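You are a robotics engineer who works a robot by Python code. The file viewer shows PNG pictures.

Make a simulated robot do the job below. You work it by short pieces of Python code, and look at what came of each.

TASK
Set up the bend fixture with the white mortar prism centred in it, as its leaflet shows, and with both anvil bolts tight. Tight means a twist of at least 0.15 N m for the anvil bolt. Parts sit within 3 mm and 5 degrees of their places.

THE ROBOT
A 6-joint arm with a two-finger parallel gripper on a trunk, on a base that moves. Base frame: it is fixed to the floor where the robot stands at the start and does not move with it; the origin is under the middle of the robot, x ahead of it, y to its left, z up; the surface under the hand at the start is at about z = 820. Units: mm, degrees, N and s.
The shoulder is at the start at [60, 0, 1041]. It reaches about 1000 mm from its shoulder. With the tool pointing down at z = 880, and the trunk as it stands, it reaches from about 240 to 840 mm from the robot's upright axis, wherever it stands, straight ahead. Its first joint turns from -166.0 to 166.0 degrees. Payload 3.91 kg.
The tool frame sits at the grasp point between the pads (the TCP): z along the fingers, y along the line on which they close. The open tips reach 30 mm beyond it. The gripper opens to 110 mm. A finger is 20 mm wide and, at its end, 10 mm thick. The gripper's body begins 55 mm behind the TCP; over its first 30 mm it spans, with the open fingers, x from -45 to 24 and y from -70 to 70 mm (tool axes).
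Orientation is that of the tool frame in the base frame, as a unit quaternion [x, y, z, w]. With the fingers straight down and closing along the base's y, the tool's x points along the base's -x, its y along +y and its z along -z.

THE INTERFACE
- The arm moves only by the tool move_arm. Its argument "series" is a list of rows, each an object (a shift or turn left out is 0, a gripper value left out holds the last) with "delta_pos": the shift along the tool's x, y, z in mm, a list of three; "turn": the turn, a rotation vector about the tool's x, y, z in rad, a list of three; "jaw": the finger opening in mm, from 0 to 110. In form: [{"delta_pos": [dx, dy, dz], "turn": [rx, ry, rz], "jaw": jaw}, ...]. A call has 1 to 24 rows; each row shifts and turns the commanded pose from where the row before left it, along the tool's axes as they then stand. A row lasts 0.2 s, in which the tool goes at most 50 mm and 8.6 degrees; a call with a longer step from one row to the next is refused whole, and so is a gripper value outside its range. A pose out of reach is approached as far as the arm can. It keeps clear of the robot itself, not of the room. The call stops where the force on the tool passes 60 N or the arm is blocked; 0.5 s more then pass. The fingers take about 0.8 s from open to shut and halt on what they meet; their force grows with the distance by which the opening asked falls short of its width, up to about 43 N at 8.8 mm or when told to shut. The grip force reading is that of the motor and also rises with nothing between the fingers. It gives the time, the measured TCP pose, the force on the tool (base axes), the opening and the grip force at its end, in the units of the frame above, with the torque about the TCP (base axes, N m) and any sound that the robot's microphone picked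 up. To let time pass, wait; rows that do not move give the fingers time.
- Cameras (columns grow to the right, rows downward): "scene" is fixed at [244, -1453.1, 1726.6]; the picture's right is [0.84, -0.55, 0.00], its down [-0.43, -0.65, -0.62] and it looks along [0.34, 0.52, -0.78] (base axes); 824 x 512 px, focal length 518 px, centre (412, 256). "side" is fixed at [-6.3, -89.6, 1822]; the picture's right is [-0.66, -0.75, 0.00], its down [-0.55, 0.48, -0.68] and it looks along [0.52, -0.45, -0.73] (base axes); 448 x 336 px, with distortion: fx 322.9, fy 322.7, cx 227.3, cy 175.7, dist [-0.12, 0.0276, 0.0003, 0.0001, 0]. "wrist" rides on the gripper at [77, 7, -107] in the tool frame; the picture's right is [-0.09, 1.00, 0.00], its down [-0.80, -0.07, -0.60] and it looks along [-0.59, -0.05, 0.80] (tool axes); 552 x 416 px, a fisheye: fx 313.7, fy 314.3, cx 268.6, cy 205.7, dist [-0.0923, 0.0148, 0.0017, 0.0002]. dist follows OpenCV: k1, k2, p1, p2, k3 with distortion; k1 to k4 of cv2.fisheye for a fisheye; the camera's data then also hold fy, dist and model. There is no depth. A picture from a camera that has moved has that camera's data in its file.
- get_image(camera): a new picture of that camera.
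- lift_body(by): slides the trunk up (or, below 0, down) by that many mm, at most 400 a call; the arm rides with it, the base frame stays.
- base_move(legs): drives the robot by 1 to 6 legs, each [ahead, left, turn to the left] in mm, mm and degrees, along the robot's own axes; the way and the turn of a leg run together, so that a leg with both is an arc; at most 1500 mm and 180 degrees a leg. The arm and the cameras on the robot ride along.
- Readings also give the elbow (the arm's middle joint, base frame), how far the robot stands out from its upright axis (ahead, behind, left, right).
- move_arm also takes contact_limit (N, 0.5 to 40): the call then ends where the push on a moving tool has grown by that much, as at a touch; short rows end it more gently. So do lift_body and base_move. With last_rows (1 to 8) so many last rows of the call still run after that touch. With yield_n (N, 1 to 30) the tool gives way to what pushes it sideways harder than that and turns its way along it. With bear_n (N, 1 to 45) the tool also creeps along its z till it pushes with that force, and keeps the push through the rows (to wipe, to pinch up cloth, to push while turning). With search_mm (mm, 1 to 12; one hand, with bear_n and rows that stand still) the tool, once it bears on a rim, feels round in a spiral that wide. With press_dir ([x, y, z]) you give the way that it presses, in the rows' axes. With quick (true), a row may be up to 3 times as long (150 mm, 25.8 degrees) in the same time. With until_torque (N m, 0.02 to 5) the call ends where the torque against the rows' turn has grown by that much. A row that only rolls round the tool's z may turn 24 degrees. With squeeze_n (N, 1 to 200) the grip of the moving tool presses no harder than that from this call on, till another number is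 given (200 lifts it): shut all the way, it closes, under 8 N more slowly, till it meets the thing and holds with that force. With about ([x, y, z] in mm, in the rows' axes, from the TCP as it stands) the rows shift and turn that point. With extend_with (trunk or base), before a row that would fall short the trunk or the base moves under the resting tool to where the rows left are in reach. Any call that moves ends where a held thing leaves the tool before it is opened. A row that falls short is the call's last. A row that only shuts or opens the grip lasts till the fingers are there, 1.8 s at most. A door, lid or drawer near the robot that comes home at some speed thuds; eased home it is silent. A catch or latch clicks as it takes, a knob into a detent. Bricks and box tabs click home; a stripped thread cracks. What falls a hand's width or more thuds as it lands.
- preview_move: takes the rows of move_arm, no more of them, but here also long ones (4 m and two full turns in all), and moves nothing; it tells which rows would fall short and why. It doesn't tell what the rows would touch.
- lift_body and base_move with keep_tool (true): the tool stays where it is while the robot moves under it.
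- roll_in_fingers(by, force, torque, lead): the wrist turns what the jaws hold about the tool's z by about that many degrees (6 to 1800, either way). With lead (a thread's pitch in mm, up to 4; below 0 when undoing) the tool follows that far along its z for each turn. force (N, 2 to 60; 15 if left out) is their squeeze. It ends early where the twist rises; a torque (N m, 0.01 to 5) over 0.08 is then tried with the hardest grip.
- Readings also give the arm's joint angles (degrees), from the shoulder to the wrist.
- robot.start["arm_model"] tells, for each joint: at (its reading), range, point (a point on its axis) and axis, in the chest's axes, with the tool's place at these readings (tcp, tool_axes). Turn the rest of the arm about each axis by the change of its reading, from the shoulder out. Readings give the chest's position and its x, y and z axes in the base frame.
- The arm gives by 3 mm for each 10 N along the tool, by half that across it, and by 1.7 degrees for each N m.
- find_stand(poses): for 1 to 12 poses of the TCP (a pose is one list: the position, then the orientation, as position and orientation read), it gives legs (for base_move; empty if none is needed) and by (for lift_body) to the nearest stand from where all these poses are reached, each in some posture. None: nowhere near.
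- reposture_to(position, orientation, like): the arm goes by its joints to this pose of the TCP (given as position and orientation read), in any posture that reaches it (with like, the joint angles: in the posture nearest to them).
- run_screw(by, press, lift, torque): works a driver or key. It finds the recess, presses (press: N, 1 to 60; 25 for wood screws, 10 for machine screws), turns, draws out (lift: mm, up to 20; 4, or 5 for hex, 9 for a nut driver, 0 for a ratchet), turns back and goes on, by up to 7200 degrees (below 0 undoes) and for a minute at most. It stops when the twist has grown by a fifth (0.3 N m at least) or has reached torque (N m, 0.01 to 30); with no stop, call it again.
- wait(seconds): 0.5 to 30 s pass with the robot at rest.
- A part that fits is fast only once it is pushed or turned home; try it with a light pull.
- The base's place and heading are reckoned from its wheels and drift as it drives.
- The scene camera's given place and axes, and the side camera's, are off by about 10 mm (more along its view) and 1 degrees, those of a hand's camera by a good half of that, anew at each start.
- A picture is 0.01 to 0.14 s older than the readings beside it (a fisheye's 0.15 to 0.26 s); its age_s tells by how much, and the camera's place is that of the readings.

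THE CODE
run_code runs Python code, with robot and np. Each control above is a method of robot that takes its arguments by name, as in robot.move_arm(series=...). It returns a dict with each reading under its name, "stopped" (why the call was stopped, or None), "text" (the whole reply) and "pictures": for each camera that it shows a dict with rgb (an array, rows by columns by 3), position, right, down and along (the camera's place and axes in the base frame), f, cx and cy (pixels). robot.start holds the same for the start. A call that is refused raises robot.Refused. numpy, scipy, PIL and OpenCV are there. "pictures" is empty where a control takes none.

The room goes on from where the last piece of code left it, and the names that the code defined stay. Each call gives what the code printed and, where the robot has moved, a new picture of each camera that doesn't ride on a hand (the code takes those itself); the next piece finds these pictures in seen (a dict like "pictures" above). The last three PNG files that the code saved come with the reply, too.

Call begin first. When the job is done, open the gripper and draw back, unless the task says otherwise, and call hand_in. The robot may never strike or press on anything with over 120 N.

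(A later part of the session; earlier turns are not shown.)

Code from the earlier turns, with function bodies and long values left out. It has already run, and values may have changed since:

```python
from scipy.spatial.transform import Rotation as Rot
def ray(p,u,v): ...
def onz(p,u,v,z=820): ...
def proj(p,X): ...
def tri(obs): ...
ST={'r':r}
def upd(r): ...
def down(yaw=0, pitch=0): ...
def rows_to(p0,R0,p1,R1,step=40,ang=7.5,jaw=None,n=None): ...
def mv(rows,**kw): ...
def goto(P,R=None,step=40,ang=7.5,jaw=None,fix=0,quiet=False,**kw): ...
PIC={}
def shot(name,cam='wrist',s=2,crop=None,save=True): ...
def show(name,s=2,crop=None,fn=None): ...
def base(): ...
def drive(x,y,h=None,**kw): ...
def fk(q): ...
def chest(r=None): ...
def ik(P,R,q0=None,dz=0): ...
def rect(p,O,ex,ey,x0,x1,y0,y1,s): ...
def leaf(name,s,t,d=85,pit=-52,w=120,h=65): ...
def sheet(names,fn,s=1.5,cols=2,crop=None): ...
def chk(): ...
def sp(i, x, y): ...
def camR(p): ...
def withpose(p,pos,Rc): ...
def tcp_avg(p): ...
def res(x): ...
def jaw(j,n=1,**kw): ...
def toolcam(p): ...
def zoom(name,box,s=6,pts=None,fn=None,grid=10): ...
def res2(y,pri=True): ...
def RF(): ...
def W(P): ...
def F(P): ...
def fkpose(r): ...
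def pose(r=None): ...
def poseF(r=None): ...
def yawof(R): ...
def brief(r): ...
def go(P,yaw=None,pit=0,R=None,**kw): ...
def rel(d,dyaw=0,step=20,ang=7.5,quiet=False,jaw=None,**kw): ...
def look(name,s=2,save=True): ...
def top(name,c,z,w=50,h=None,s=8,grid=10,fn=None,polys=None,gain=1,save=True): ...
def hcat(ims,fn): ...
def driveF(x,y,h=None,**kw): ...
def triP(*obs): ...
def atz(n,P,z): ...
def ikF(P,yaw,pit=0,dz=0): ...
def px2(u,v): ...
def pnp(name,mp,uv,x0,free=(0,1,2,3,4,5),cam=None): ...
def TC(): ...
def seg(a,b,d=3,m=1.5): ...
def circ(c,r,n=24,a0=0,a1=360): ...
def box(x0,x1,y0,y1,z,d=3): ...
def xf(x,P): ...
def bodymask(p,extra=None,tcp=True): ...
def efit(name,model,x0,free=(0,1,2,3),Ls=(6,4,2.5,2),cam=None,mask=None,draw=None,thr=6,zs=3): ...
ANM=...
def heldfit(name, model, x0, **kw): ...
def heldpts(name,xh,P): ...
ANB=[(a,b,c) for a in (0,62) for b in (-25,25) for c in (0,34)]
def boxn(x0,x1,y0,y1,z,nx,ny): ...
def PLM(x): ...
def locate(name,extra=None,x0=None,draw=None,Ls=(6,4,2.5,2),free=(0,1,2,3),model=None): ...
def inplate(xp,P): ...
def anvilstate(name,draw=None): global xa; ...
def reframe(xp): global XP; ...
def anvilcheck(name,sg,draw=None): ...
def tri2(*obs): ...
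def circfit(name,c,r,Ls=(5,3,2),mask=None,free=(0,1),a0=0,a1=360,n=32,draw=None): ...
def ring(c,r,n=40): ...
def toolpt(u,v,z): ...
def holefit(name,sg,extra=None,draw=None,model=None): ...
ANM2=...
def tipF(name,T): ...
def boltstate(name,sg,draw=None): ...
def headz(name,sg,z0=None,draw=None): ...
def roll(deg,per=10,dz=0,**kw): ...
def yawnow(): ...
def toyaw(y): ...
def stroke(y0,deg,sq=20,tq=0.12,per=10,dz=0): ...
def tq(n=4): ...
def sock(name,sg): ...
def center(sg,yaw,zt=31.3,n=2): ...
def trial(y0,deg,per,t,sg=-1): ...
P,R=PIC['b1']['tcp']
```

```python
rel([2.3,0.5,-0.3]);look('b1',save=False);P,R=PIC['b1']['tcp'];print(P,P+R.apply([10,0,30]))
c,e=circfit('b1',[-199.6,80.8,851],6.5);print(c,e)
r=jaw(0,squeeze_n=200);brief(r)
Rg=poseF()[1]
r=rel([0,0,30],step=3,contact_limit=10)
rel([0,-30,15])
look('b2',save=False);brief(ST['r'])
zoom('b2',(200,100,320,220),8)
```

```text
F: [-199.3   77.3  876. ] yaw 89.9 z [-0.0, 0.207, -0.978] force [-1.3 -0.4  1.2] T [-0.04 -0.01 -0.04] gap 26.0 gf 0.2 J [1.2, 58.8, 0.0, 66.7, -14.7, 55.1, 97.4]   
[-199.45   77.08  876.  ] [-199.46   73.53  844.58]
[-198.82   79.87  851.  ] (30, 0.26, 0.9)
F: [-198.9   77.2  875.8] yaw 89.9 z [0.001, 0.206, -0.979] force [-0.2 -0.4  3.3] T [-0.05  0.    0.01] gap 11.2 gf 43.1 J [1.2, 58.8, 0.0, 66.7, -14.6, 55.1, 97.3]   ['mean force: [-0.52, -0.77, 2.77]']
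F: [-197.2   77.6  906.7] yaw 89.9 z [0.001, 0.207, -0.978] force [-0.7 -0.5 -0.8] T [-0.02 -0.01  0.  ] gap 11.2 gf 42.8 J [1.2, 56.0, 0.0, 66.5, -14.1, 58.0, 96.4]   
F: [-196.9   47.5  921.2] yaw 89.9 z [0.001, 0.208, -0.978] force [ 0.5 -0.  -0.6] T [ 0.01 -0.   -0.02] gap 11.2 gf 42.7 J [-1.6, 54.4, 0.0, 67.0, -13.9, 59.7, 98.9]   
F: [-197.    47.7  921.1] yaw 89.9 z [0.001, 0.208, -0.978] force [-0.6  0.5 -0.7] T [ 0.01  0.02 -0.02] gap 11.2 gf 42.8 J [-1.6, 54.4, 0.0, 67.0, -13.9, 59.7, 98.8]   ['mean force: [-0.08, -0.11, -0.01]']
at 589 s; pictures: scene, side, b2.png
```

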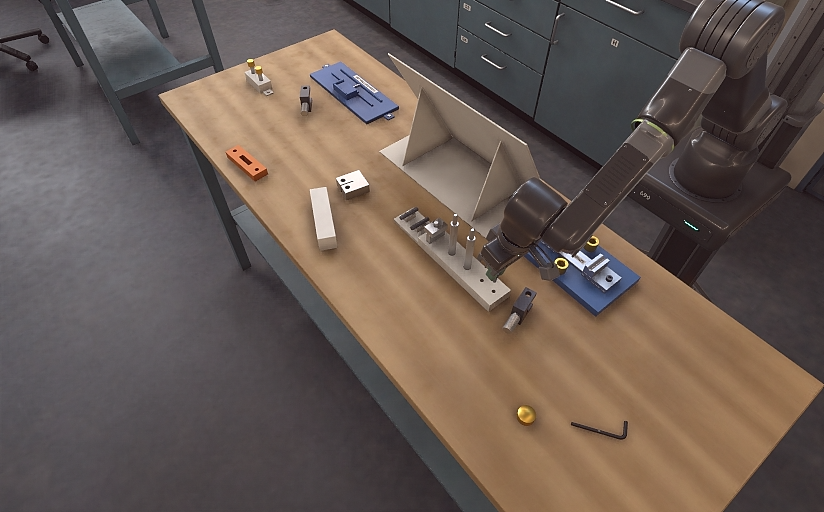

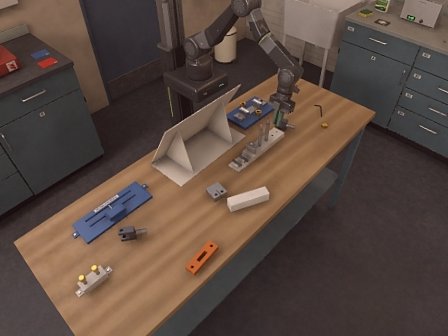

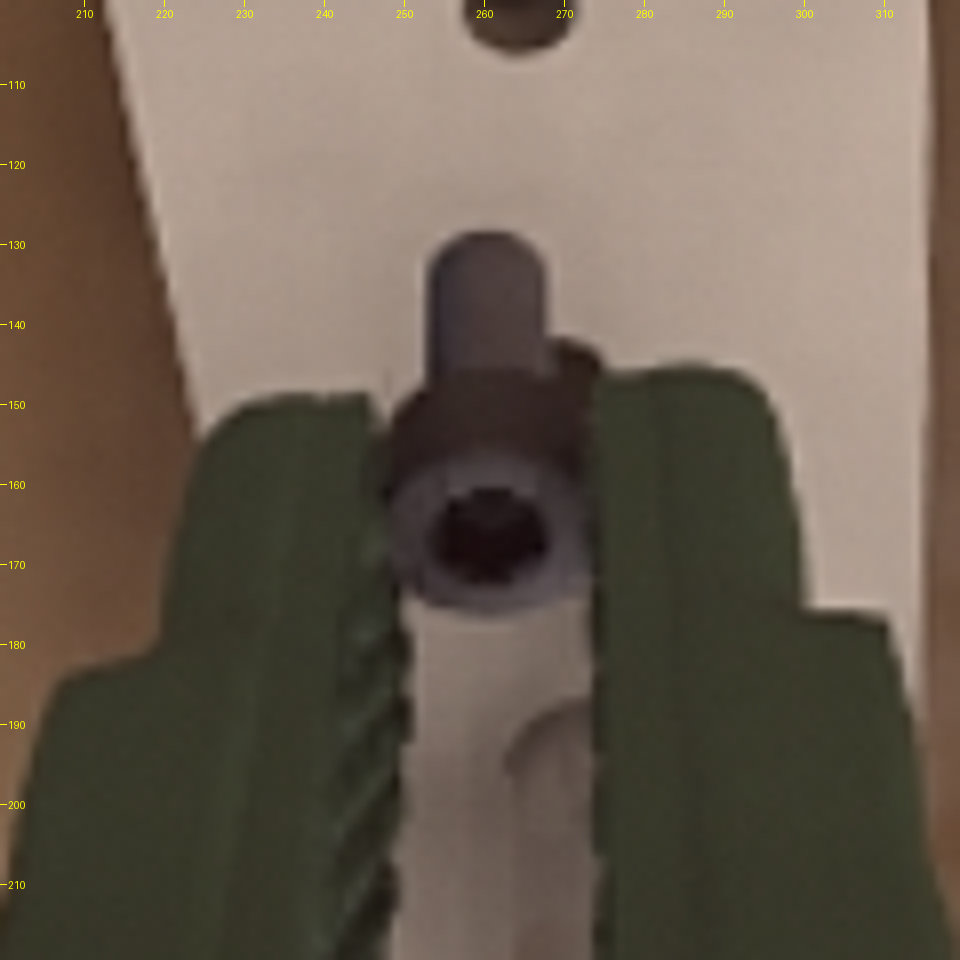

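```python
for z in (24,25,26):
    H=toolpt(260.6,166.3,z)
    best=None
    for a in np.arange(5,20,0.25):
        ax=np.array([np.sin(np.radians(a)),0,np.cos(np.radians(a))]);ex=np.array([ax[2],0,-ax[0]])
        uv=proj(TC(),H+28*ax+3.75*ex)[0]
        if best is None or abs(uv[1]-128.2)<best[0]:best=(abs(uv[1]-128.2),a,H+28*ax,uv)
    print(z,H,best)
TIP=np.array([7.7,-0.3,52.3])
go([-150,0,960],90,-12);go([0,30,960],90,-12);go([0,78,925],90,-12,contact_limit=8)
look('b3');ANM3=np.vstack([ANM,seg((24,-25,34),(24,25,34),2)])
def boltstate(name,sg,draw=None):
    t=tipF(name,TIP);ex=[[t+[a,b,c] for a in(-4.5,4.5) for b in (-4,4) for c in (0,20)],[t+[a,b,c] for a in(-7,7) for b in (-7,7) for c in (20,29)]]
    h,x,e=holefit(name,sg,ex,draw,model=ANM if sg>0 else ANM2)
    xp,e2=locate(name,[xf(np.r_[0,38*s,839.5,90*s,0,0],ANB) for s in (1,-1)])
    print('hole',h,'plate hole',xf(xp,[0,86*sg,14]),'tip',t,'d',h-t,e,e2);return h-t
d=boltstate('b3',1,'d1')
```

```text
24 [ 2.99 -0.15 24.  ] (np.float64(0.07752151214907599), np.float64(8.75), array([ 7.25, -0.15, 51.67]), array([260.55, 128.28]))
25 [ 2.44 -0.23 25.  ] (np.float64(0.020792928719089332), np.float64(9.25), array([ 6.94, -0.23, 52.64]), array([260.51, 128.18]))
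26 [ 1.89 -0.31 26.  ] (np.float64(0.061118627716041374), np.float64(9.5), array([ 6.51, -0.31, 53.62]), array([260.48, 128.26]))
F: [-150.6    2.7  958. ] yaw 90.0 z [-0.005, 0.209, -0.978] force [-0.3 -0.3 -0.1] T [ 0.05 -0.02 -0.01] gap 11.2 gf 43.1 J [-6.4, 46.3, 0.0, 76.3, -14.1, 59.2, 103.8]   
F: [  5.7  28.6 963.4] yaw 90.0 z [0.004, 0.211, -0.977] force [ 0.7  0.5 -0.3] T [-0.01  0.01  0.01] gap 11.2 gf 43.1 J [-5.1, 30.9, 0.0, 104.7, -16.7, 46.9, 106.8]   
F: [ -2.5  77.3 926.3] yaw 90.0 z [0.001, 0.204, -0.979] force [ 0.9 -0.3 -0.5] T [-0.02 -0.02 -0.01] gap 11.2 gf 42.8 J [2.0, 36.4, 0.0, 104.1, -18.3, 40.5, 102.0]   
hole [  0.29  85.96 853.35] plate hole [  0.65  85.78 853.86] tip [ -3.03  80.26 872.92] d [  3.32   5.7  -19.57] (114, 0.16, 0.89) (91, 0.15, 0.96)
at 595 s; pictures: scene, side, b3.png, d1.png
```

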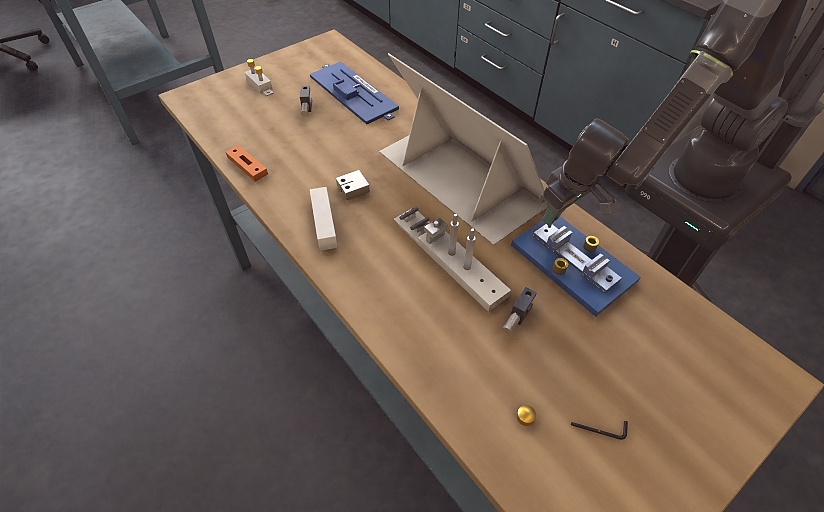

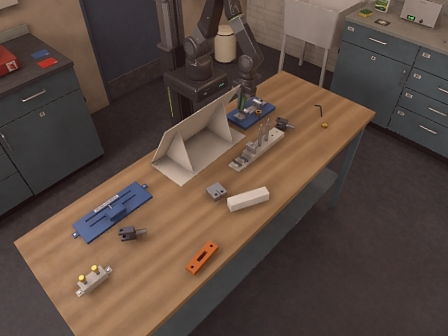

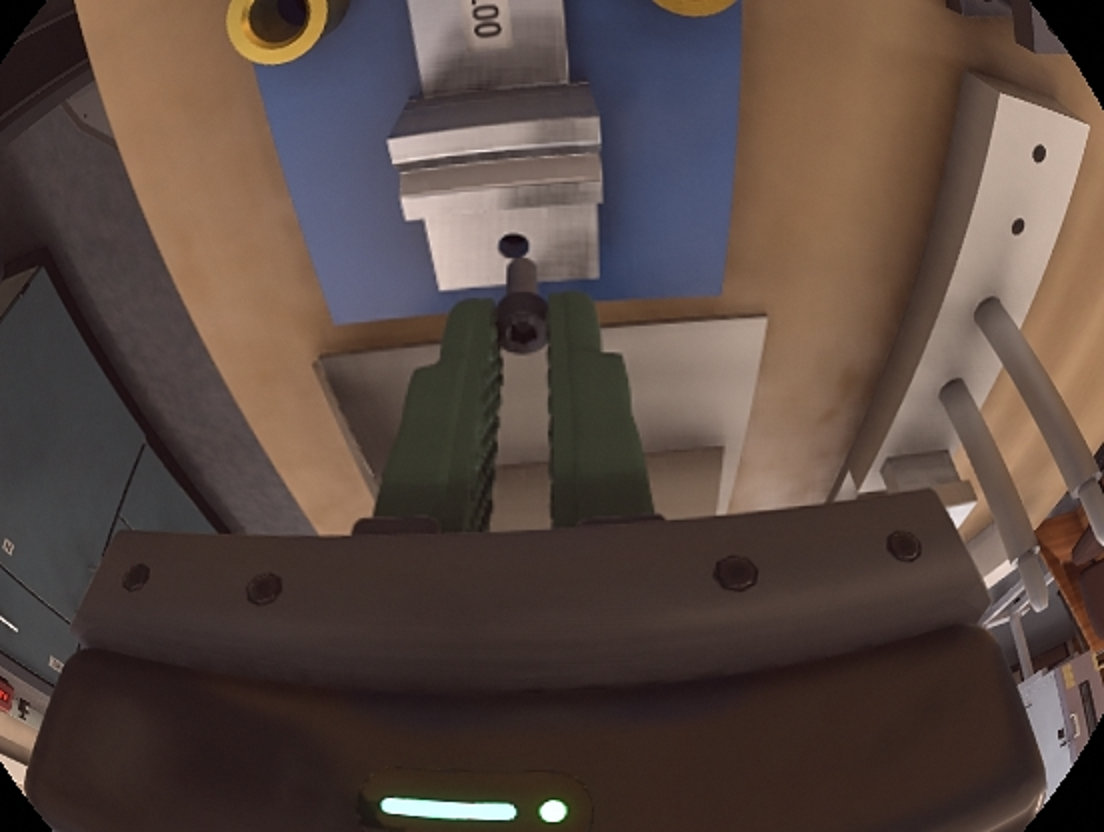

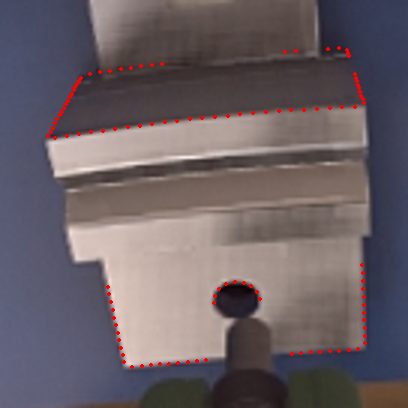

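```python
p=PIC['b3'];print('stand',onz(p,*px2(314,361),822),onz(p,*px2(766,317),822))
d_=ray(p,*px2(374,494));o=p['position'];print([ (o+d_*(y-o[1])/d_[1]).round(1) for y in (146,150,154)])
TIP=np.array([6.9,-0.2,52.7])
pw,Rw=pose();mv(rows_to(pw,Rw,pw+RF().apply([3,5,-10]),Rw*Rot.from_euler('y',2.4,degrees=True)),contact_limit=8)
look('b4',save=False);d=boltstate('b4',1);brief(ST['r'])
rel(d+[0,0,3]);look('b4',save=False);d=boltstate('b4',1)
zoom('b4',(210,90,310,190),7)
```

```text
stand [ 94.88 152.08 822.  ] [-96.26 145.06 822.  ]
[array([ 52.3, 146. , 896.9]), array([ 53.9, 150. , 894. ]), array([ 55.6, 154. , 891.2])]
hole [  0.62  85.67 853.56] plate hole [  0.97  85.47 854.02] tip [ -0.38  83.22 862.1 ] d [ 1.    2.45 -8.54] (92, 0.14, 0.89) (90, 0.15, 0.9)
F: [ -0.3  81.3 915.8] yaw 90.0 z [-0.004, 0.168, -0.986] force [-0.1 -0.6 -0.1] T [-0.01  0.    0.  ] gap 11.2 gf 42.9 J [3.5, 37.4, 0.0, 104.2, -15.6, 38.6, 98.7]   ['mean force: [-0.04, 0.17, -0.16]']
F: [  0.9  83.5 911.1] yaw 90.0 z [-0.004, 0.168, -0.986] force [ 0.1  0.1 -0.9] T [-0.01 -0.03  0.02] gap 11.2 gf 43.2 J [3.8, 38.0, 0.0, 104.4, -15.9, 37.8, 98.8]   
hole [  1.43  86.01 853.26] plate hole [  1.65  85.61 854.2 ] tip [  0.81  85.39 857.44] d [ 0.62  0.62 -4.17] (92, 0.15, 0.79) (87, 0.16, 0.87)
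at 597 s; pictures: scene, side, b4.png
```

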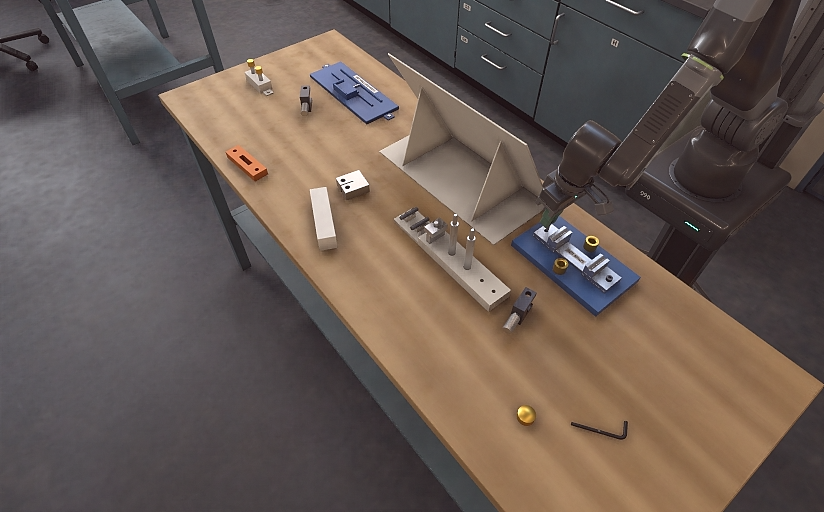

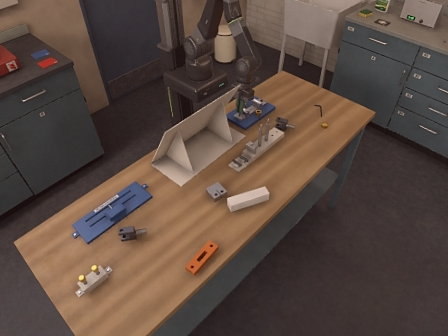

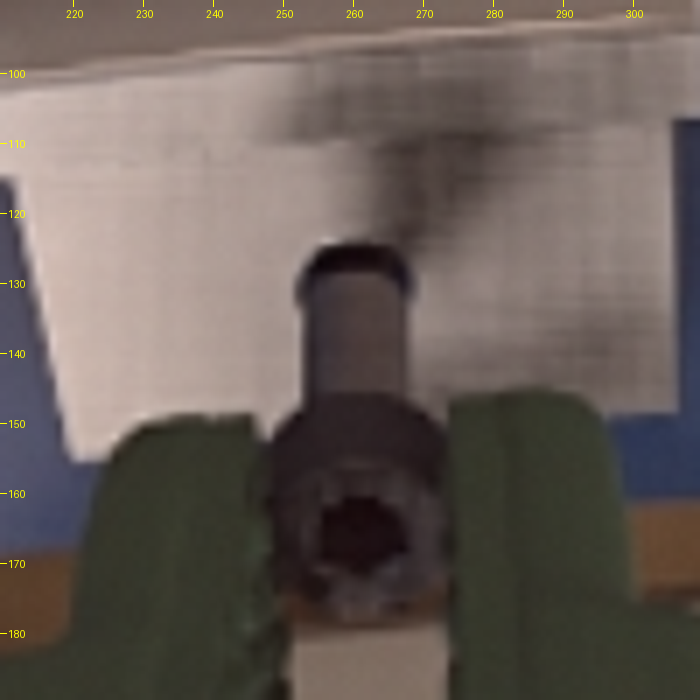

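```python
r=rel([0.3,0.4,-8],step=2,contact_limit=5)
look('b5',save=False);d=boltstate('b5',1);a=zoom('b5',(210,90,310,190),7,fn=False)
if not r['stopped'] and d[2]>2:
    r=rel([d[0]*0.5,d[1]*0.5,-15],step=2,contact_limit=5)
    look('b6',save=False);d=boltstate('b6',1);brief(ST['r']);hcat([a,zoom('b6',(210,90,310,190),7,fn=False)],'t')
else:a.save('t.png')
```

```text
F: [ -0.9  82.2 907.3] yaw 90.0 z [-0.006, 0.168, -0.986] force [-0.2  0.4  0.2] T [ 0.02  0.02 -0.02] gap 11.2 gf 42.9 J [3.6, 38.4, 0.0, 104.4, -16.1, 37.3, 99.2] STOP: stopped in row 3: the force on the tool changed by as much as was asked; the commanded pose now lies on the row's line, as far along as the tool got ["stopped in row 3: the force on the tool changed by as much as was asked; the commanded pose now lies on the row's line, as far along as the tool got"]
hole [ -0.04  85.77 853.85] plate hole [  0.27  85.61 854.26] tip [ -1.14  84.24 853.93] d [ 1.1   1.53 -0.08] (92, 0.16, 0.89) (90, 0.14, 0.89)
at 599 s; pictures: scene, side, t.png
```

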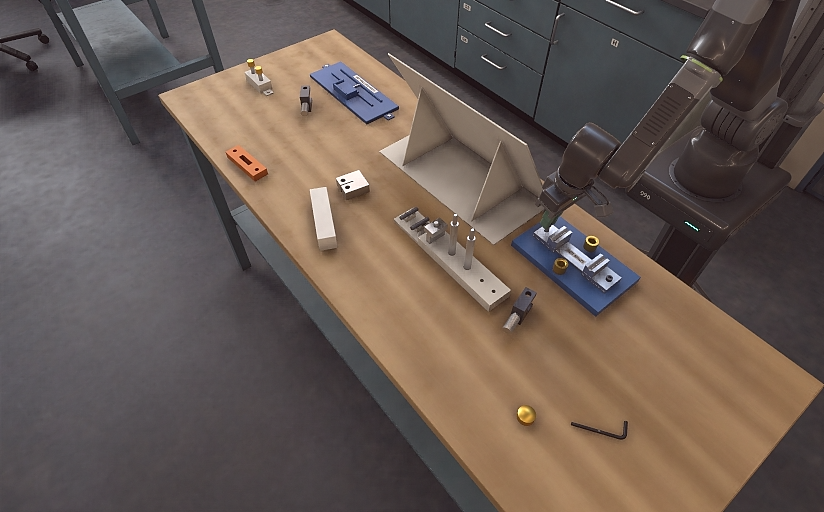

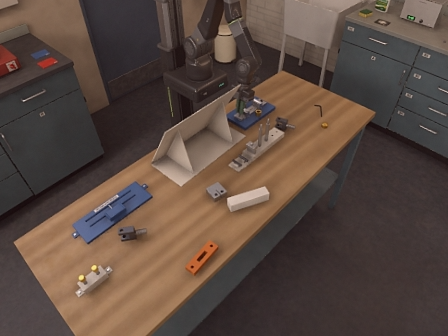

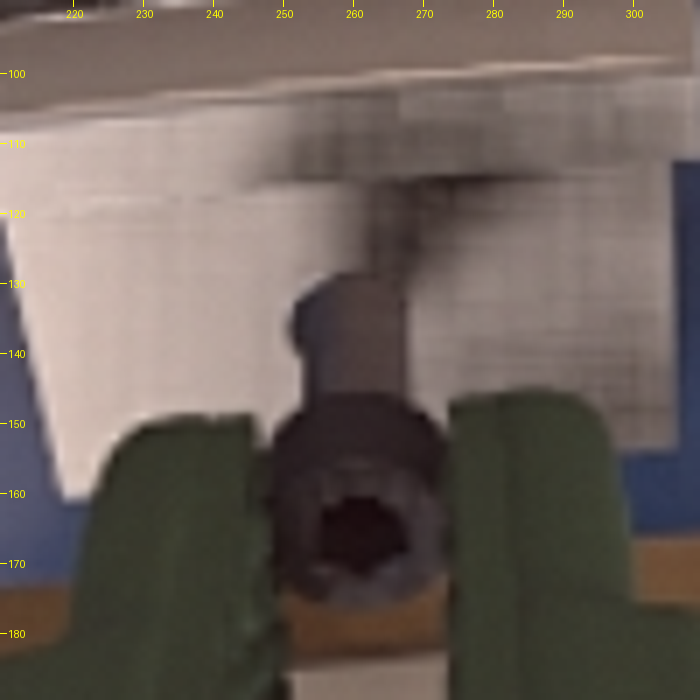

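```python
for k in range(4):
    rel([d[0],d[1],1.5+min(0,d[2])+ (0 if d[2]>-0.5 else 0)],quiet=True);look('b4',save=False);d=boltstate('b4',1)
    r=rel([d[0],d[1],-6],step=2,contact_limit=5,quiet=True)
    look('b5',save=False);d=boltstate('b5',1);print(r['stopped'])
    if d[2]>2:break
a=zoom('b5',(210,90,310,190),7,fn=False)
if d[2]>2:
    r=rel([d[0]*0.5,d[1]*0.5,-15],step=2,contact_limit=5)
    look('b6',save=False);d=boltstate('b6',1);brief(ST['r']);hcat([a,zoom('b6',(210,90,310,190),7,fn=False)],'t')
else:a.save('t.png')
```

```text
hole [  0.31  85.74 852.82] plate hole [  0.54  85.5  853.39] tip [ -0.57  85.95 853.43] d [ 0.88 -0.21 -0.61] (90, 0.2, 0.87) (85, 0.13, 0.91)
hole [  0.97  85.94 854.33] plate hole [  1.34  85.79 854.62] tip [ -0.07  86.46 847.73] d [ 1.04 -0.52  6.6 ] (84, 0.16, 0.85) (89, 0.15, 0.89)
None
F: [  1.4  84.3 891.7] yaw 89.9 z [0.001, 0.169, -0.986] force [ 1.  1. -1.] T [0.04 0.01 0.01] gap 11.2 gf 42.9 J [3.9, 40.4, 0.0, 104.9, -17.0, 35.2, 100.1] STOP: stopped in row 7: the force on the tool changed by as much as was asked; the commanded pose now lies on the row's line, as far along as the tool got ["stopped in row 7: the force on the tool changed by as much as was asked; the commanded pose now lies on the row's line, as far along as the tool got"]
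hole [  0.86  86.43 853.4 ] plate hole [  1.1   86.18 854.04] tip [  1.07  86.58 838.43] d [-0.21 -0.15 14.97] (77, 0.21, 0.82) (93, 0.17, 0.89)
F: [  1.2  84.2 891.9] yaw 90.0 z [0.001, 0.169, -0.986] force [ 3.  -0.2 -1.9] T [-0.02 -0.02  0.01] gap 11.2 gf 43.1 J [3.9, 40.4, 0.0, 104.8, -16.9, 35.3, 99.9]   ['mean force: [1.76, 0.12, -0.8]']
at 604 s; pictures: scene, side, t.png
```

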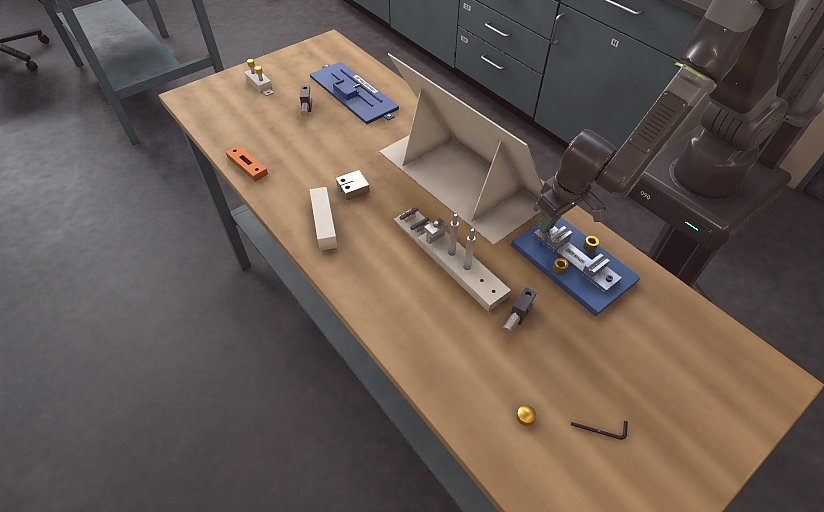

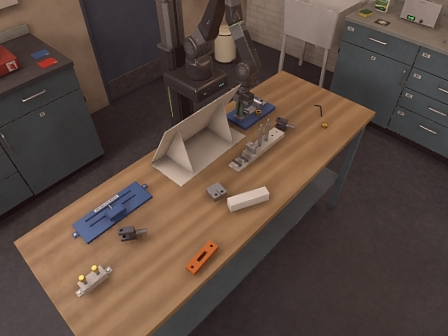

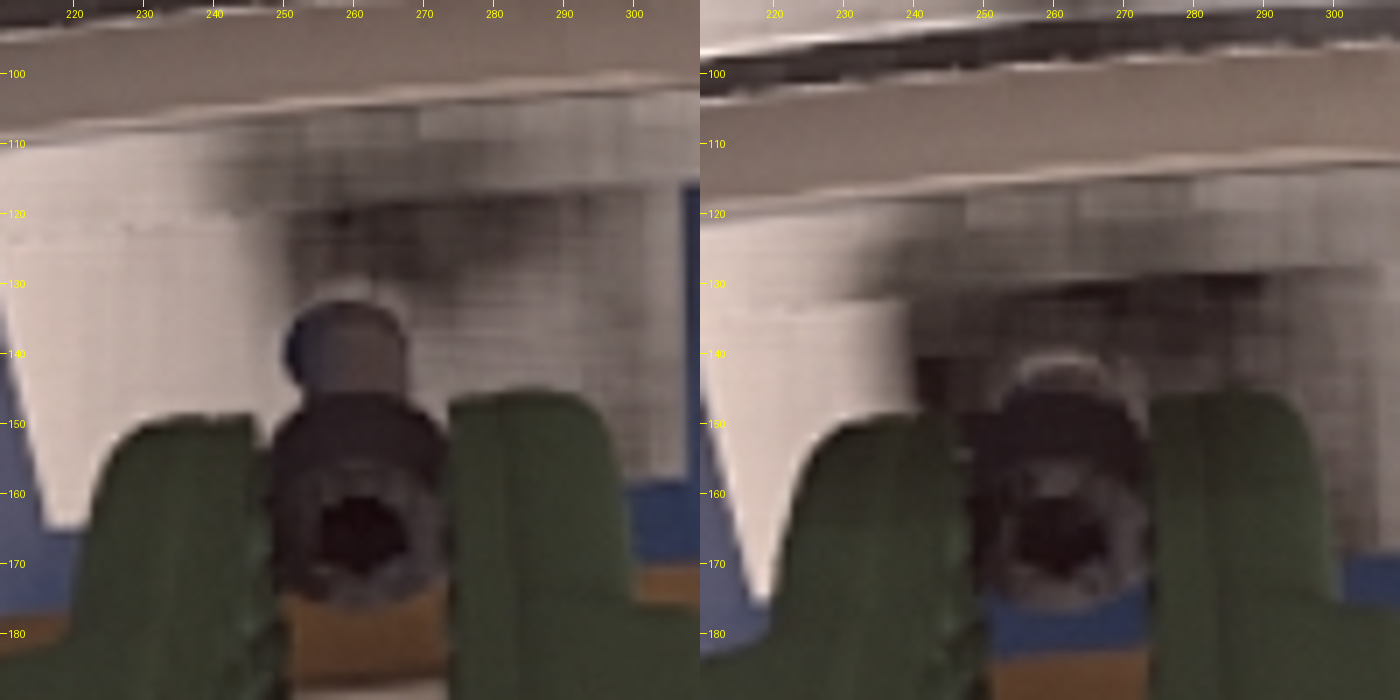

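```python
jaw(21)
def holefit(name,sg,extra=None,draw=None,model=None):
    if model is None:model=ANM2
    if sg>0:model=ANM3
    x,e=efit(name,model,np.r_[0.7,38*sg,839.5,90*sg,0,0],mask=bodymask(PIC[name],extra),draw=draw,Ls=(4,3,2,2));return xf(x,[48,0,14]),x,e
ANM3=np.vstack([seg((0,-25,34),(0,25,34),2),seg((0,-25,0),(0,-25,34),2),seg((0,25,0),(0,25,34),2),seg((62,-25,14),(62,25,14),2),seg((62,-25,14),(34,-25,14),2),seg((62,25,14),(34,25,14),2),seg((24,-25,34),(24,25,34),2),seg((0,-25,34),(6,-25,34),2),seg((0,25,34),(6,25,34),2)])
r=go([1,86.3,890.5],90,0,step=5,ang=1.5,contact_limit=4)
look('c',save=False);headz('c',1,draw='d1')
r=roll(-15,3,contact_limit=4);brief(r)
shot('sc',cam='scene',save=False);a=zoom('sc',(490,110,630,260),5,grid=0,fn=False)
r=roll(45,3,contact_limit=4);brief(r)
shot('sc',cam='scene',save=False);b=zoom('sc',(490,110,630,260),5,grid=0,fn=False);hcat([a,b],'t')
```

```text
F: [  1.2  85.2 891.4] yaw 90.1 z [0.004, 0.006, -1.0] force [ 0.   1.  -0.7] T [-0.    0.03 -0.04] gap 21.3 gf 0.1 J [8.1, 40.4, 0.0, 100.6, -0.5, 39.1, 82.1]   
head top above foot 13.60 lat [ 0.11 -0.02] hole [  0.43  85.95 853.38] tcp-hole [ 0.37 -0.6  37.9 ] (89, 0.17, 0.89) (32, 0.42, 0.84)
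F: [  2.2  84.7 890.7] yaw 105.0 z [0.007, 0.004, -1.0] force [-0.8 -0.2 -0.4] T [-0.03 -0.03 -0.04] gap 21.3 gf 0.0 J [8.1, 40.6, 0.0, 100.5, -0.5, 39.2, 67.2]   
F: [  0.8  84.3 891.1] yaw 59.8 z [0.005, 0.005, -1.0] force [-0.7  0.2 -0.7] T [ 0.    0.01 -0.01] gap 21.3 gf 0.0 J [8.0, 40.5, 0.0, 100.5, -0.5, 39.1, 112.5]
at 612 s; pictures: scene, side, d1.png, t.png
```

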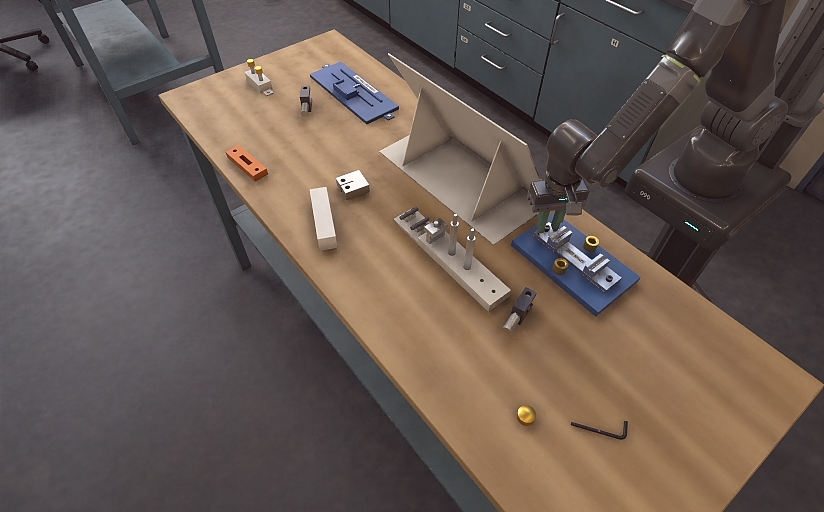

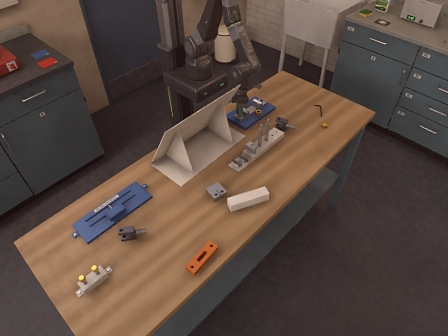

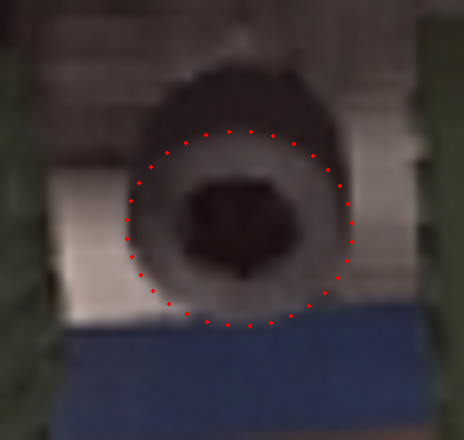

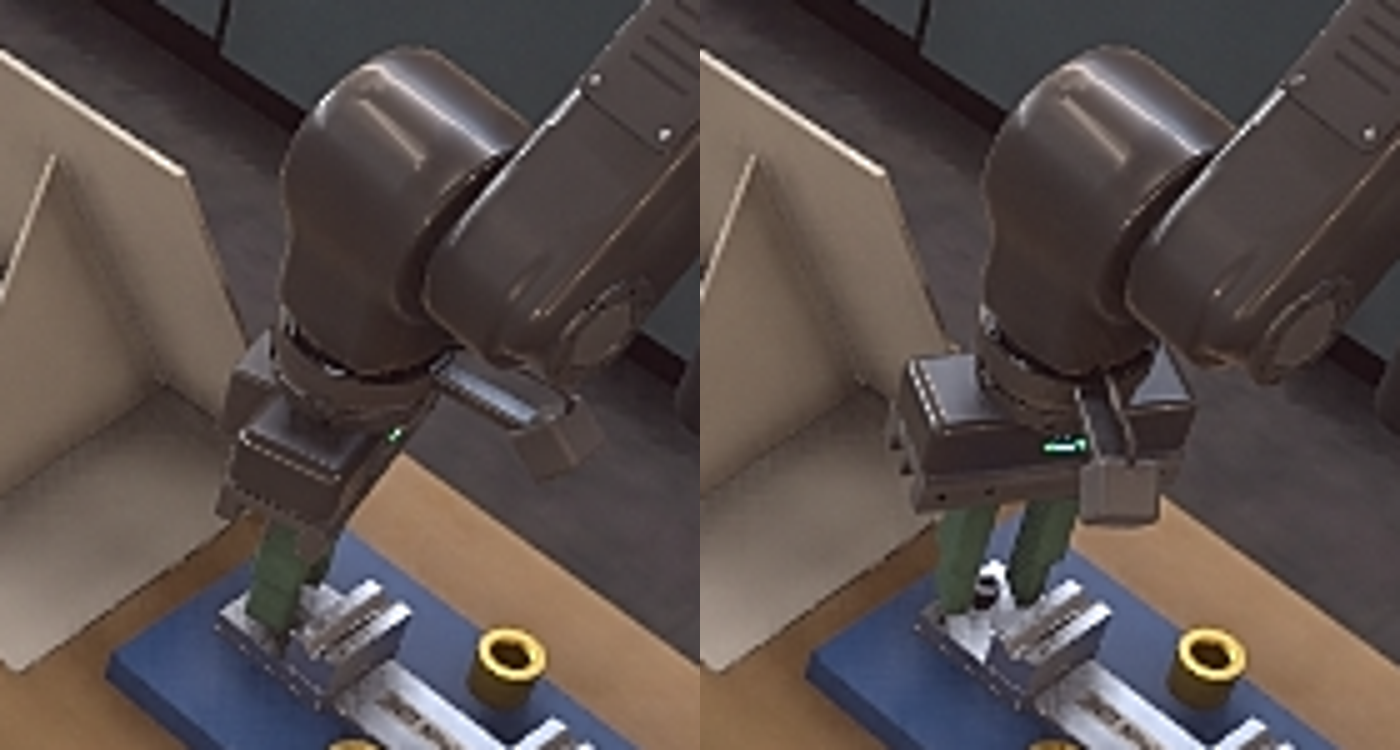

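```python
toyaw(104);center(1,104,zt=36.8,n=3)
for i in range(8):
    st,got=stroke(105,45,sq=25,dz=0.16+(0.8 if i<3 else 0))
    if i<3:mv([{'delta_pos':[0,0,-0.8]}])
    if st:break
toyaw(90);look('c',save=False);headz('c',1,draw='d1')
```

```text
head top above foot 12.81 lat [0.35 0.04] hole [ -0.44  85.44 853.67] tcp-hole [ 0.56 -0.75 37.2 ] (88, 0.21, 0.94) (31, 0.27, 0.74)
head top above foot 13.01 lat [0.24 0.03] hole [  0.15  85.54 852.78] tcp-hole [-0.49 -0.33 37.79] (88, 0.17, 0.88) (31, 0.25, 0.84)
head top above foot 13.11 lat [0.34 0.04] hole [  0.54  85.95 852.98] tcp-hole [ 0.01  0.15 36.04] (89, 0.18, 0.91) (29, 0.14, 0.79)
turned 45 gap 11.9 T0 -0.02 Tend 0.02 0.0 F [-3.9, -1.4, 0.8] [-0.6, -2.5, 2.5] z 889.9 
turned 45 gap 11.8 T0 -0.01 Tend 0.02 -0.03 F [-1.5, -2.5, -0.5] [-0.6, 0.6, 1.9] z 889.3 
turned 45 gap 12.2 T0 0.04 Tend 0.01 0.02 F [-1.7, -1.9, 0.4] [-1.2, -1.1, 2.2] z 889.1 
turned 45 gap 12.4 T0 0.01 Tend -0.02 -0.05 F [-1.9, -2.9, -0.5] [-4.3, -0.3, -1.1] z 888.3 
turned 45 gap 12.2 T0 -0.04 Tend 0.04 0.01 F [-3.9, 0.3, -0.7] [-1.4, -1.7, 0.1] z 889.1 
turned 45 gap 11.8 T0 0.01 Tend 0.02 -0.03 F [-3.3, -0.7, 1.4] [0.0, 2.0, 1.6] z 889.8 
turned 45 gap 11.9 T0 -0.02 Tend 0.03 0.02 F [-3.5, -0.9, 0.4] [0.8, 1.3, -2.7] z 887.6 
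turned 45 gap 12.3 T0 -0.03 Tend 0.01 0.01 F [-3.8, -0.3, 0.0] [-1.1, -2.1, 2.1] z 888.7 
head top above foot 12.75 lat [ 0.01 -0.  ] hole [ -0.48  85.91 852.83] tcp-hole [ 0.27  0.18 36.42] (94, 0.18, 0.94) (30, 0.35, 0.73)
at 660 s; pictures: scene, side, d1.png
```

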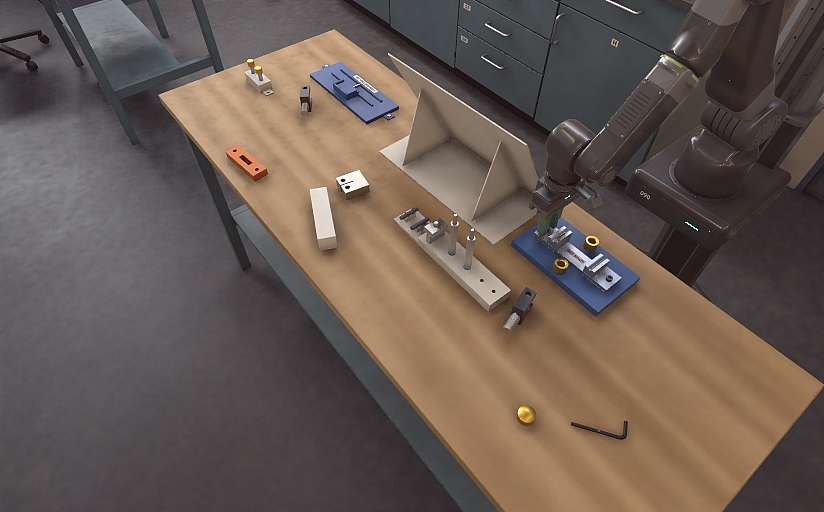

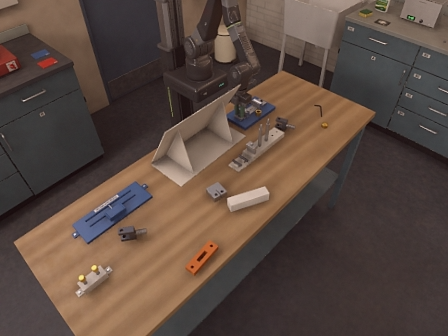

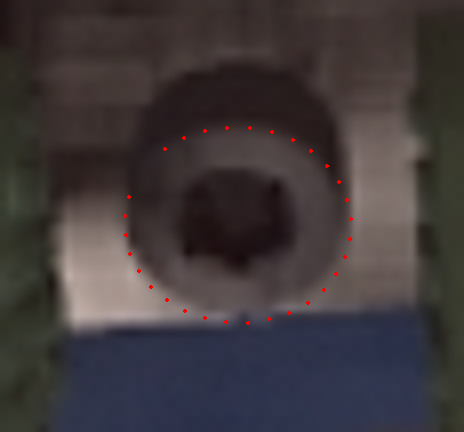

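```python
def runstrokes(n):
    for i in range(n):
        st,got=stroke(105,45,sq=25,dz=0.16)
        if st:break
    toyaw(90);look('c',save=False);Q,h=headz('c',1,draw='d1');return st,Q[2]-h[2]
center(1,90,zt=35.3,n=1)
st,hh=runstrokes(8)
if not st:
    center(1,90,zt=max(31.3,hh+22.7),n=2);st,hh=runstrokes(8)
```

```text
head top above foot 12.76 lat [-0.03  0.  ] hole [ -0.38  85.87 852.61] tcp-hole [ 0.3   0.21 36.35] (89, 0.2, 0.9) (32, 0.31, 0.78)
turned 45 gap 12.1 T0 0.04 Tend 0.01 0.02 F [-1.6, -1.9, 0.1] [-3.4, 1.8, 0.0] z 887.4 
turned 45 gap 11.8 T0 -0.01 Tend 0.04 -0.02 F [-2.1, -1.6, 0.6] [-0.2, -3.7, -0.1] z 887.6 
turned 45 gap 12.0 T0 0.0 Tend 0.0 0.01 F [-2.8, -0.8, -0.8] [-1.1, -2.2, -0.5] z 888.3 
turned 45 gap 12.2 T0 0.03 Tend 0.0 0.04 F [-3.5, -0.9, -0.2] [-2.6, 3.0, 0.3] z 886.8 
turned 45 gap 12.5 T0 -0.04 Tend 0.02 0.0 F [-1.0, -2.6, 0.5] [-2.7, -4.9, 0.5] z 886.4 
turned 45 gap 11.6 T0 0.05 Tend 0.01 -0.01 F [-3.9, -0.5, -0.3] [-1.2, -1.8, -0.4] z 887.9 
turned 46 gap 11.8 T0 -0.04 Tend -0.03 0.02 F [0.9, 0.5, -0.4] [-0.9, -2.3, 2.2] z 888.5 
turned 45 gap 12.2 T0 0.03 Tend -0.02 -0.04 F [-2.4, 0.1, 1.5] [-3.6, -1.4, 1.0] z 888.4 
head top above foot 11.45 lat [ 0.14 -0.02] hole [ -0.19  85.78 852.78] tcp-hole [ 0.03  0.22 35.08] (89, 0.24, 0.91) (32, 0.43, 0.66)
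head top above foot 11.49 lat [ 0.09 -0.01] hole [ -0.09  85.76 852.81] tcp-hole [-0.01  0.26 35.05] (91, 0.25, 0.91) (32, 0.49, 0.59)
head top above foot 11.12 lat [ 0.21 -0.03] hole [  0.28  85.73 852.88] tcp-hole [ 0.19  0.13 33.73] (94, 0.23, 0.93) (31, 0.38, 0.71)
turned 45 gap 12.3 T0 -0.01 Tend 0.02 -0.03 F [-1.4, -2.2, 2.1] [-1.7, -2.0, 2.0] z 888.9 
turned 45 gap 11.8 T0 -0.01 Tend 0.02 -0.01 F [0.4, 0.9, 0.5] [-0.9, 1.5, 0.1] z 886.8 
turned 45 gap 11.8 T0 0.0 Tend -0.03 -0.03 F [-1.7, -1.5, 0.3] [-3.0, -4.7, -0.4] z 886.7 
turned 45 gap 12.4 T0 0.01 Tend 0.01 -0.02 F [-0.7, -2.4, 0.2] [-1.0, -1.7, -0.1] z 887.5 
turned 45 gap 12.4 T0 0.0 Tend 0.06 0.03 F [-0.6, -2.0, 2.8] [-0.3, -3.2, -0.3] z 889.1 
turned 45 gap 11.6 T0 -0.01 Tend 0.02 0.01 F [-1.3, -1.9, 0.0] [0.2, -2.5, -0.4] z 886.8 
turned 45 gap 11.8 T0 0.0 Tend 0.01 0.01 F [-2.7, -2.1, -0.6] [-4.4, -0.3, -0.3] z 887.2 
turned 45 gap 12.1 T0 -0.01 Tend 0.03 0.02 F [-3.5, -0.8, -0.2] [-1.6, 1.4, -1.0] z 887.0 
head top above foot 10.33 lat [ 0.07 -0.01] hole [  0.03  85.65 853.01] tcp-hole [ 0.97 -0.67 35.22] (88, 0.23, 0.95) (32, 0.6, 0.56)
at 747 s; pictures: scene, side, d1.png
```

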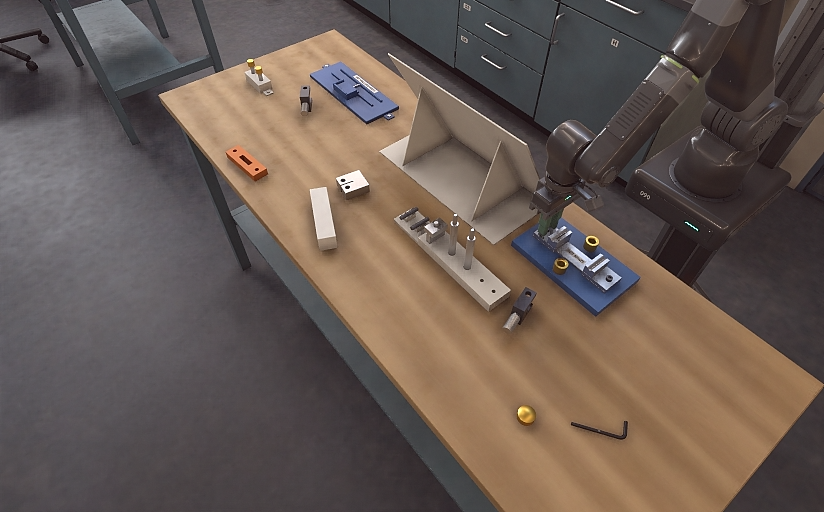

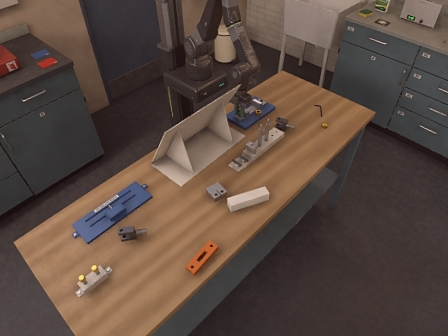

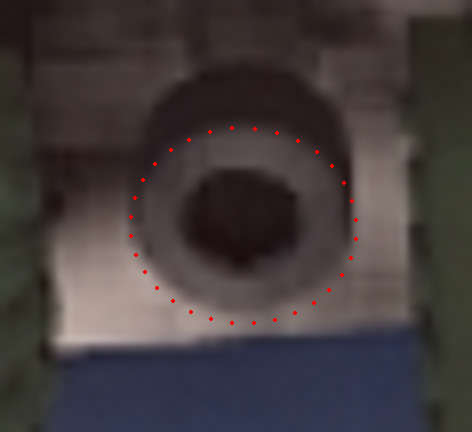

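```python
center(1,90,zt=32.3,n=3)
st,hh=runstrokes(6)
if not st:
    center(1,90,zt=31.5,n=2);st,hh=runstrokes(6)
```

```text
head top above foot 10.34 lat [ 0.09 -0.01] hole [ -0.04  85.61 853.05] tcp-hole [ 1.03 -0.64 35.14] (86, 0.25, 0.95) (32, 0.61, 0.53)
head top above foot 9.47 lat [ 0.19 -0.03] hole [ -0.03  86.07 853.46] tcp-hole [-0.51  0.65 32.46] (89, 0.22, 0.92) (31, 0.35, 0.77)
head top above foot 9.61 lat [ 0.14 -0.02] hole [  0.41  85.34 853.17] tcp-hole [ 0.22 -0.33 32.01] (95, 0.2, 0.95) (29, 0.38, 0.93)
turned 45 gap 12.1 T0 0.01 Tend 0.03 0.0 F [0.8, 1.3, 1.9] [-1.0, -2.2, 2.3] z 885.4 
turned 45 gap 11.8 T0 -0.01 Tend 0.01 0.0 F [-0.2, -1.2, 1.9] [3.3, 2.3, 3.0] z 884.6 
turned 45 gap 11.7 T0 0.02 Tend 0.01 -0.01 F [-0.6, 0.8, 3.8] [0.3, 0.2, 2.1] z 885.2 
turned 45 gap 12.2 T0 -0.01 Tend 0.0 -0.04 F [-0.3, -2.2, 2.2] [-0.2, 1.1, 2.7] z 885.9 
turned 45 gap 12.1 T0 -0.03 Tend 0.05 0.01 F [-2.3, -2.6, 3.0] [-1.9, -2.2, 2.5] z 885.3 
turned 45 gap 11.7 T0 0.0 Tend -0.03 -0.01 F [-0.7, -2.2, 3.2] [-1.5, -2.4, 3.6] z 884.9 
head top above foot 7.79 lat [-0.03  0.  ] hole [  0.34  86.61 853.02] tcp-hole [ 0.37  0.61 31.85] (90, 0.25, 0.89) (32, 0.32, 0.75)
head top above foot 7.73 lat [ 0.02 -0.  ] hole [  0.34  86.64 853.01] tcp-hole [ 0.38  0.58 31.85] (88, 0.23, 0.89) (32, 0.24, 0.69)
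head top above foot 8.68 lat [-0.01  0.  ] hole [  0.09  85.64 852.82] tcp-hole [ 0.05  0.28 32.04] (90, 0.26, 0.91) (30, 0.4, 0.73)
turned 45 gap 11.9 T0 0.0 Tend 0.06 0.02 F [3.0, -0.8, 5.4] [0.0, -2.4, 4.8] z 885.1 
turned 5 gap 12.3 T0 0.02 Tend 0.02 0.04 F [2.0, -0.2, 5.6] [0.3, 1.4, 2.4] z 885.6 stopped in row 2: the torque grew by the amount asked; the commanded pose is now the measured one
head top above foot 7.51 lat [-0.21  0.03] hole [  0.88  85.51 852.85] tcp-hole [-0.63 -1.   32.51] (96, 0.2, 0.93) (32, 0.23, 0.72)
at 795 s; pictures: scene, side, d1.png
```

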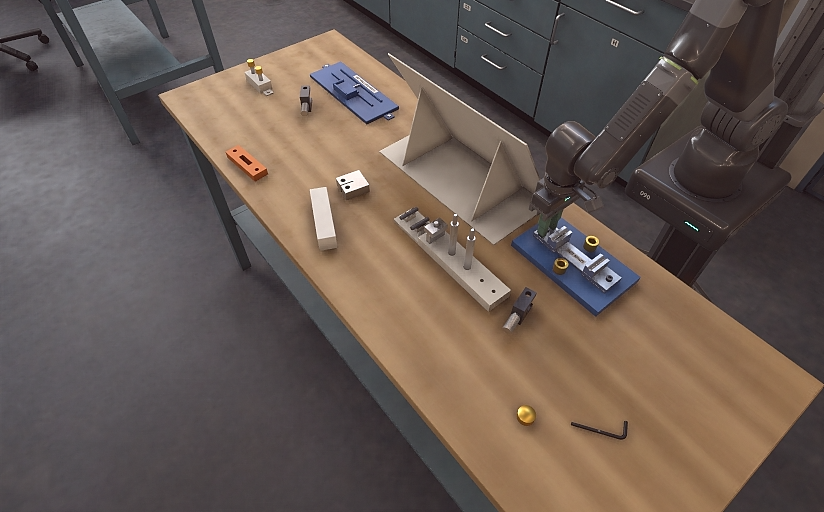

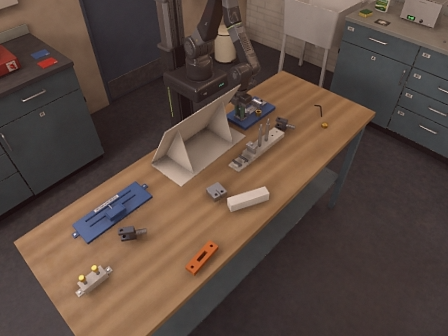

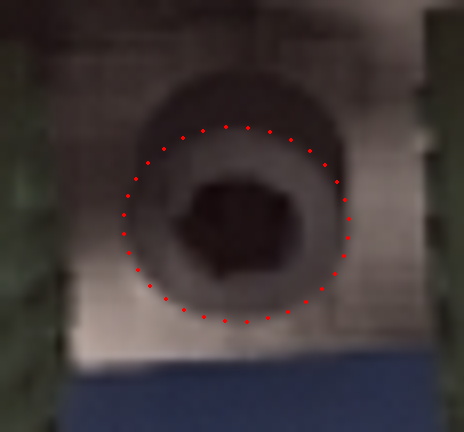

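```python
center(1,90,zt=32,n=2);ims=[sock('s',1)]
for i in range(8):
    trial(105,45,22.5 if i%2 else 15,0.5);toyaw(90);ims.append(sock('s',1))
    if i%3==2:center(1,90,zt=32,n=1)
hcat([im.resize((176,176)) for im in ims],'t')
```

```text
head top above foot 7.51 lat [-0.27  0.04] hole [  0.89  85.47 852.87] tcp-hole [-0.66 -0.96 32.43] (96, 0.21, 0.93) (32, 0.25, 0.69)
head top above foot 8.06 lat [-0.47  0.06] hole [  0.45  86.58 852.75] tcp-hole [-0.37  0.87 31.9 ] (92, 0.23, 0.85) (32, 0.48, 0.81)
s hex corner angle 1.8 amp 0.81 yaw 89.9
per 15 thr 0.5 turned 45 Tend 0.11 
s hex corner angle 27.4 amp 1.31 yaw 89.6
per 22.5 thr 0.5 turned 45 Tend 0.17 
s hex corner angle 3.8 amp 0.66 yaw 89.7
per 15 thr 0.5 turned 45 Tend 0.11 
s hex corner angle 47.6 amp 0.47 yaw 89.7
head top above foot 7.32 lat [ 0.03 -0.  ] hole [  1.01  85.85 852.99] tcp-hole [ 1.14 -1.65 31.78] (100, 0.22, 0.85) (32, 0.44, 0.75)
per 22.5 thr 0.5 turned 45 Tend 0.02 
s hex corner angle 44.5 amp 1.19 yaw 90.2
per 15 thr 0.5 turned 45 Tend 0.09 
s hex corner angle 51.5 amp 0.99 yaw 90.0
per 22.5 thr 0.5 turned 45 Tend 0.05 
s hex corner angle 43.9 amp 1.97 yaw 90.0
head top above foot 7.10 lat [ 0.06 -0.01] hole [  0.33  86.68 853.45] tcp-hole [-0.31 -0.21 31.87] (94, 0.21, 0.95) (32, 0.21, 0.66)
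per 15 thr 0.5 turned 45 Tend 0.05 
s hex corner angle 44.9 amp 1.10 yaw 90.0
per 22.5 thr 0.5 turned 45 Tend 0.06 
s hex corner angle 46.7 amp 1.33 yaw 90.2
at 836 s; pictures: scene, side, t.png
```

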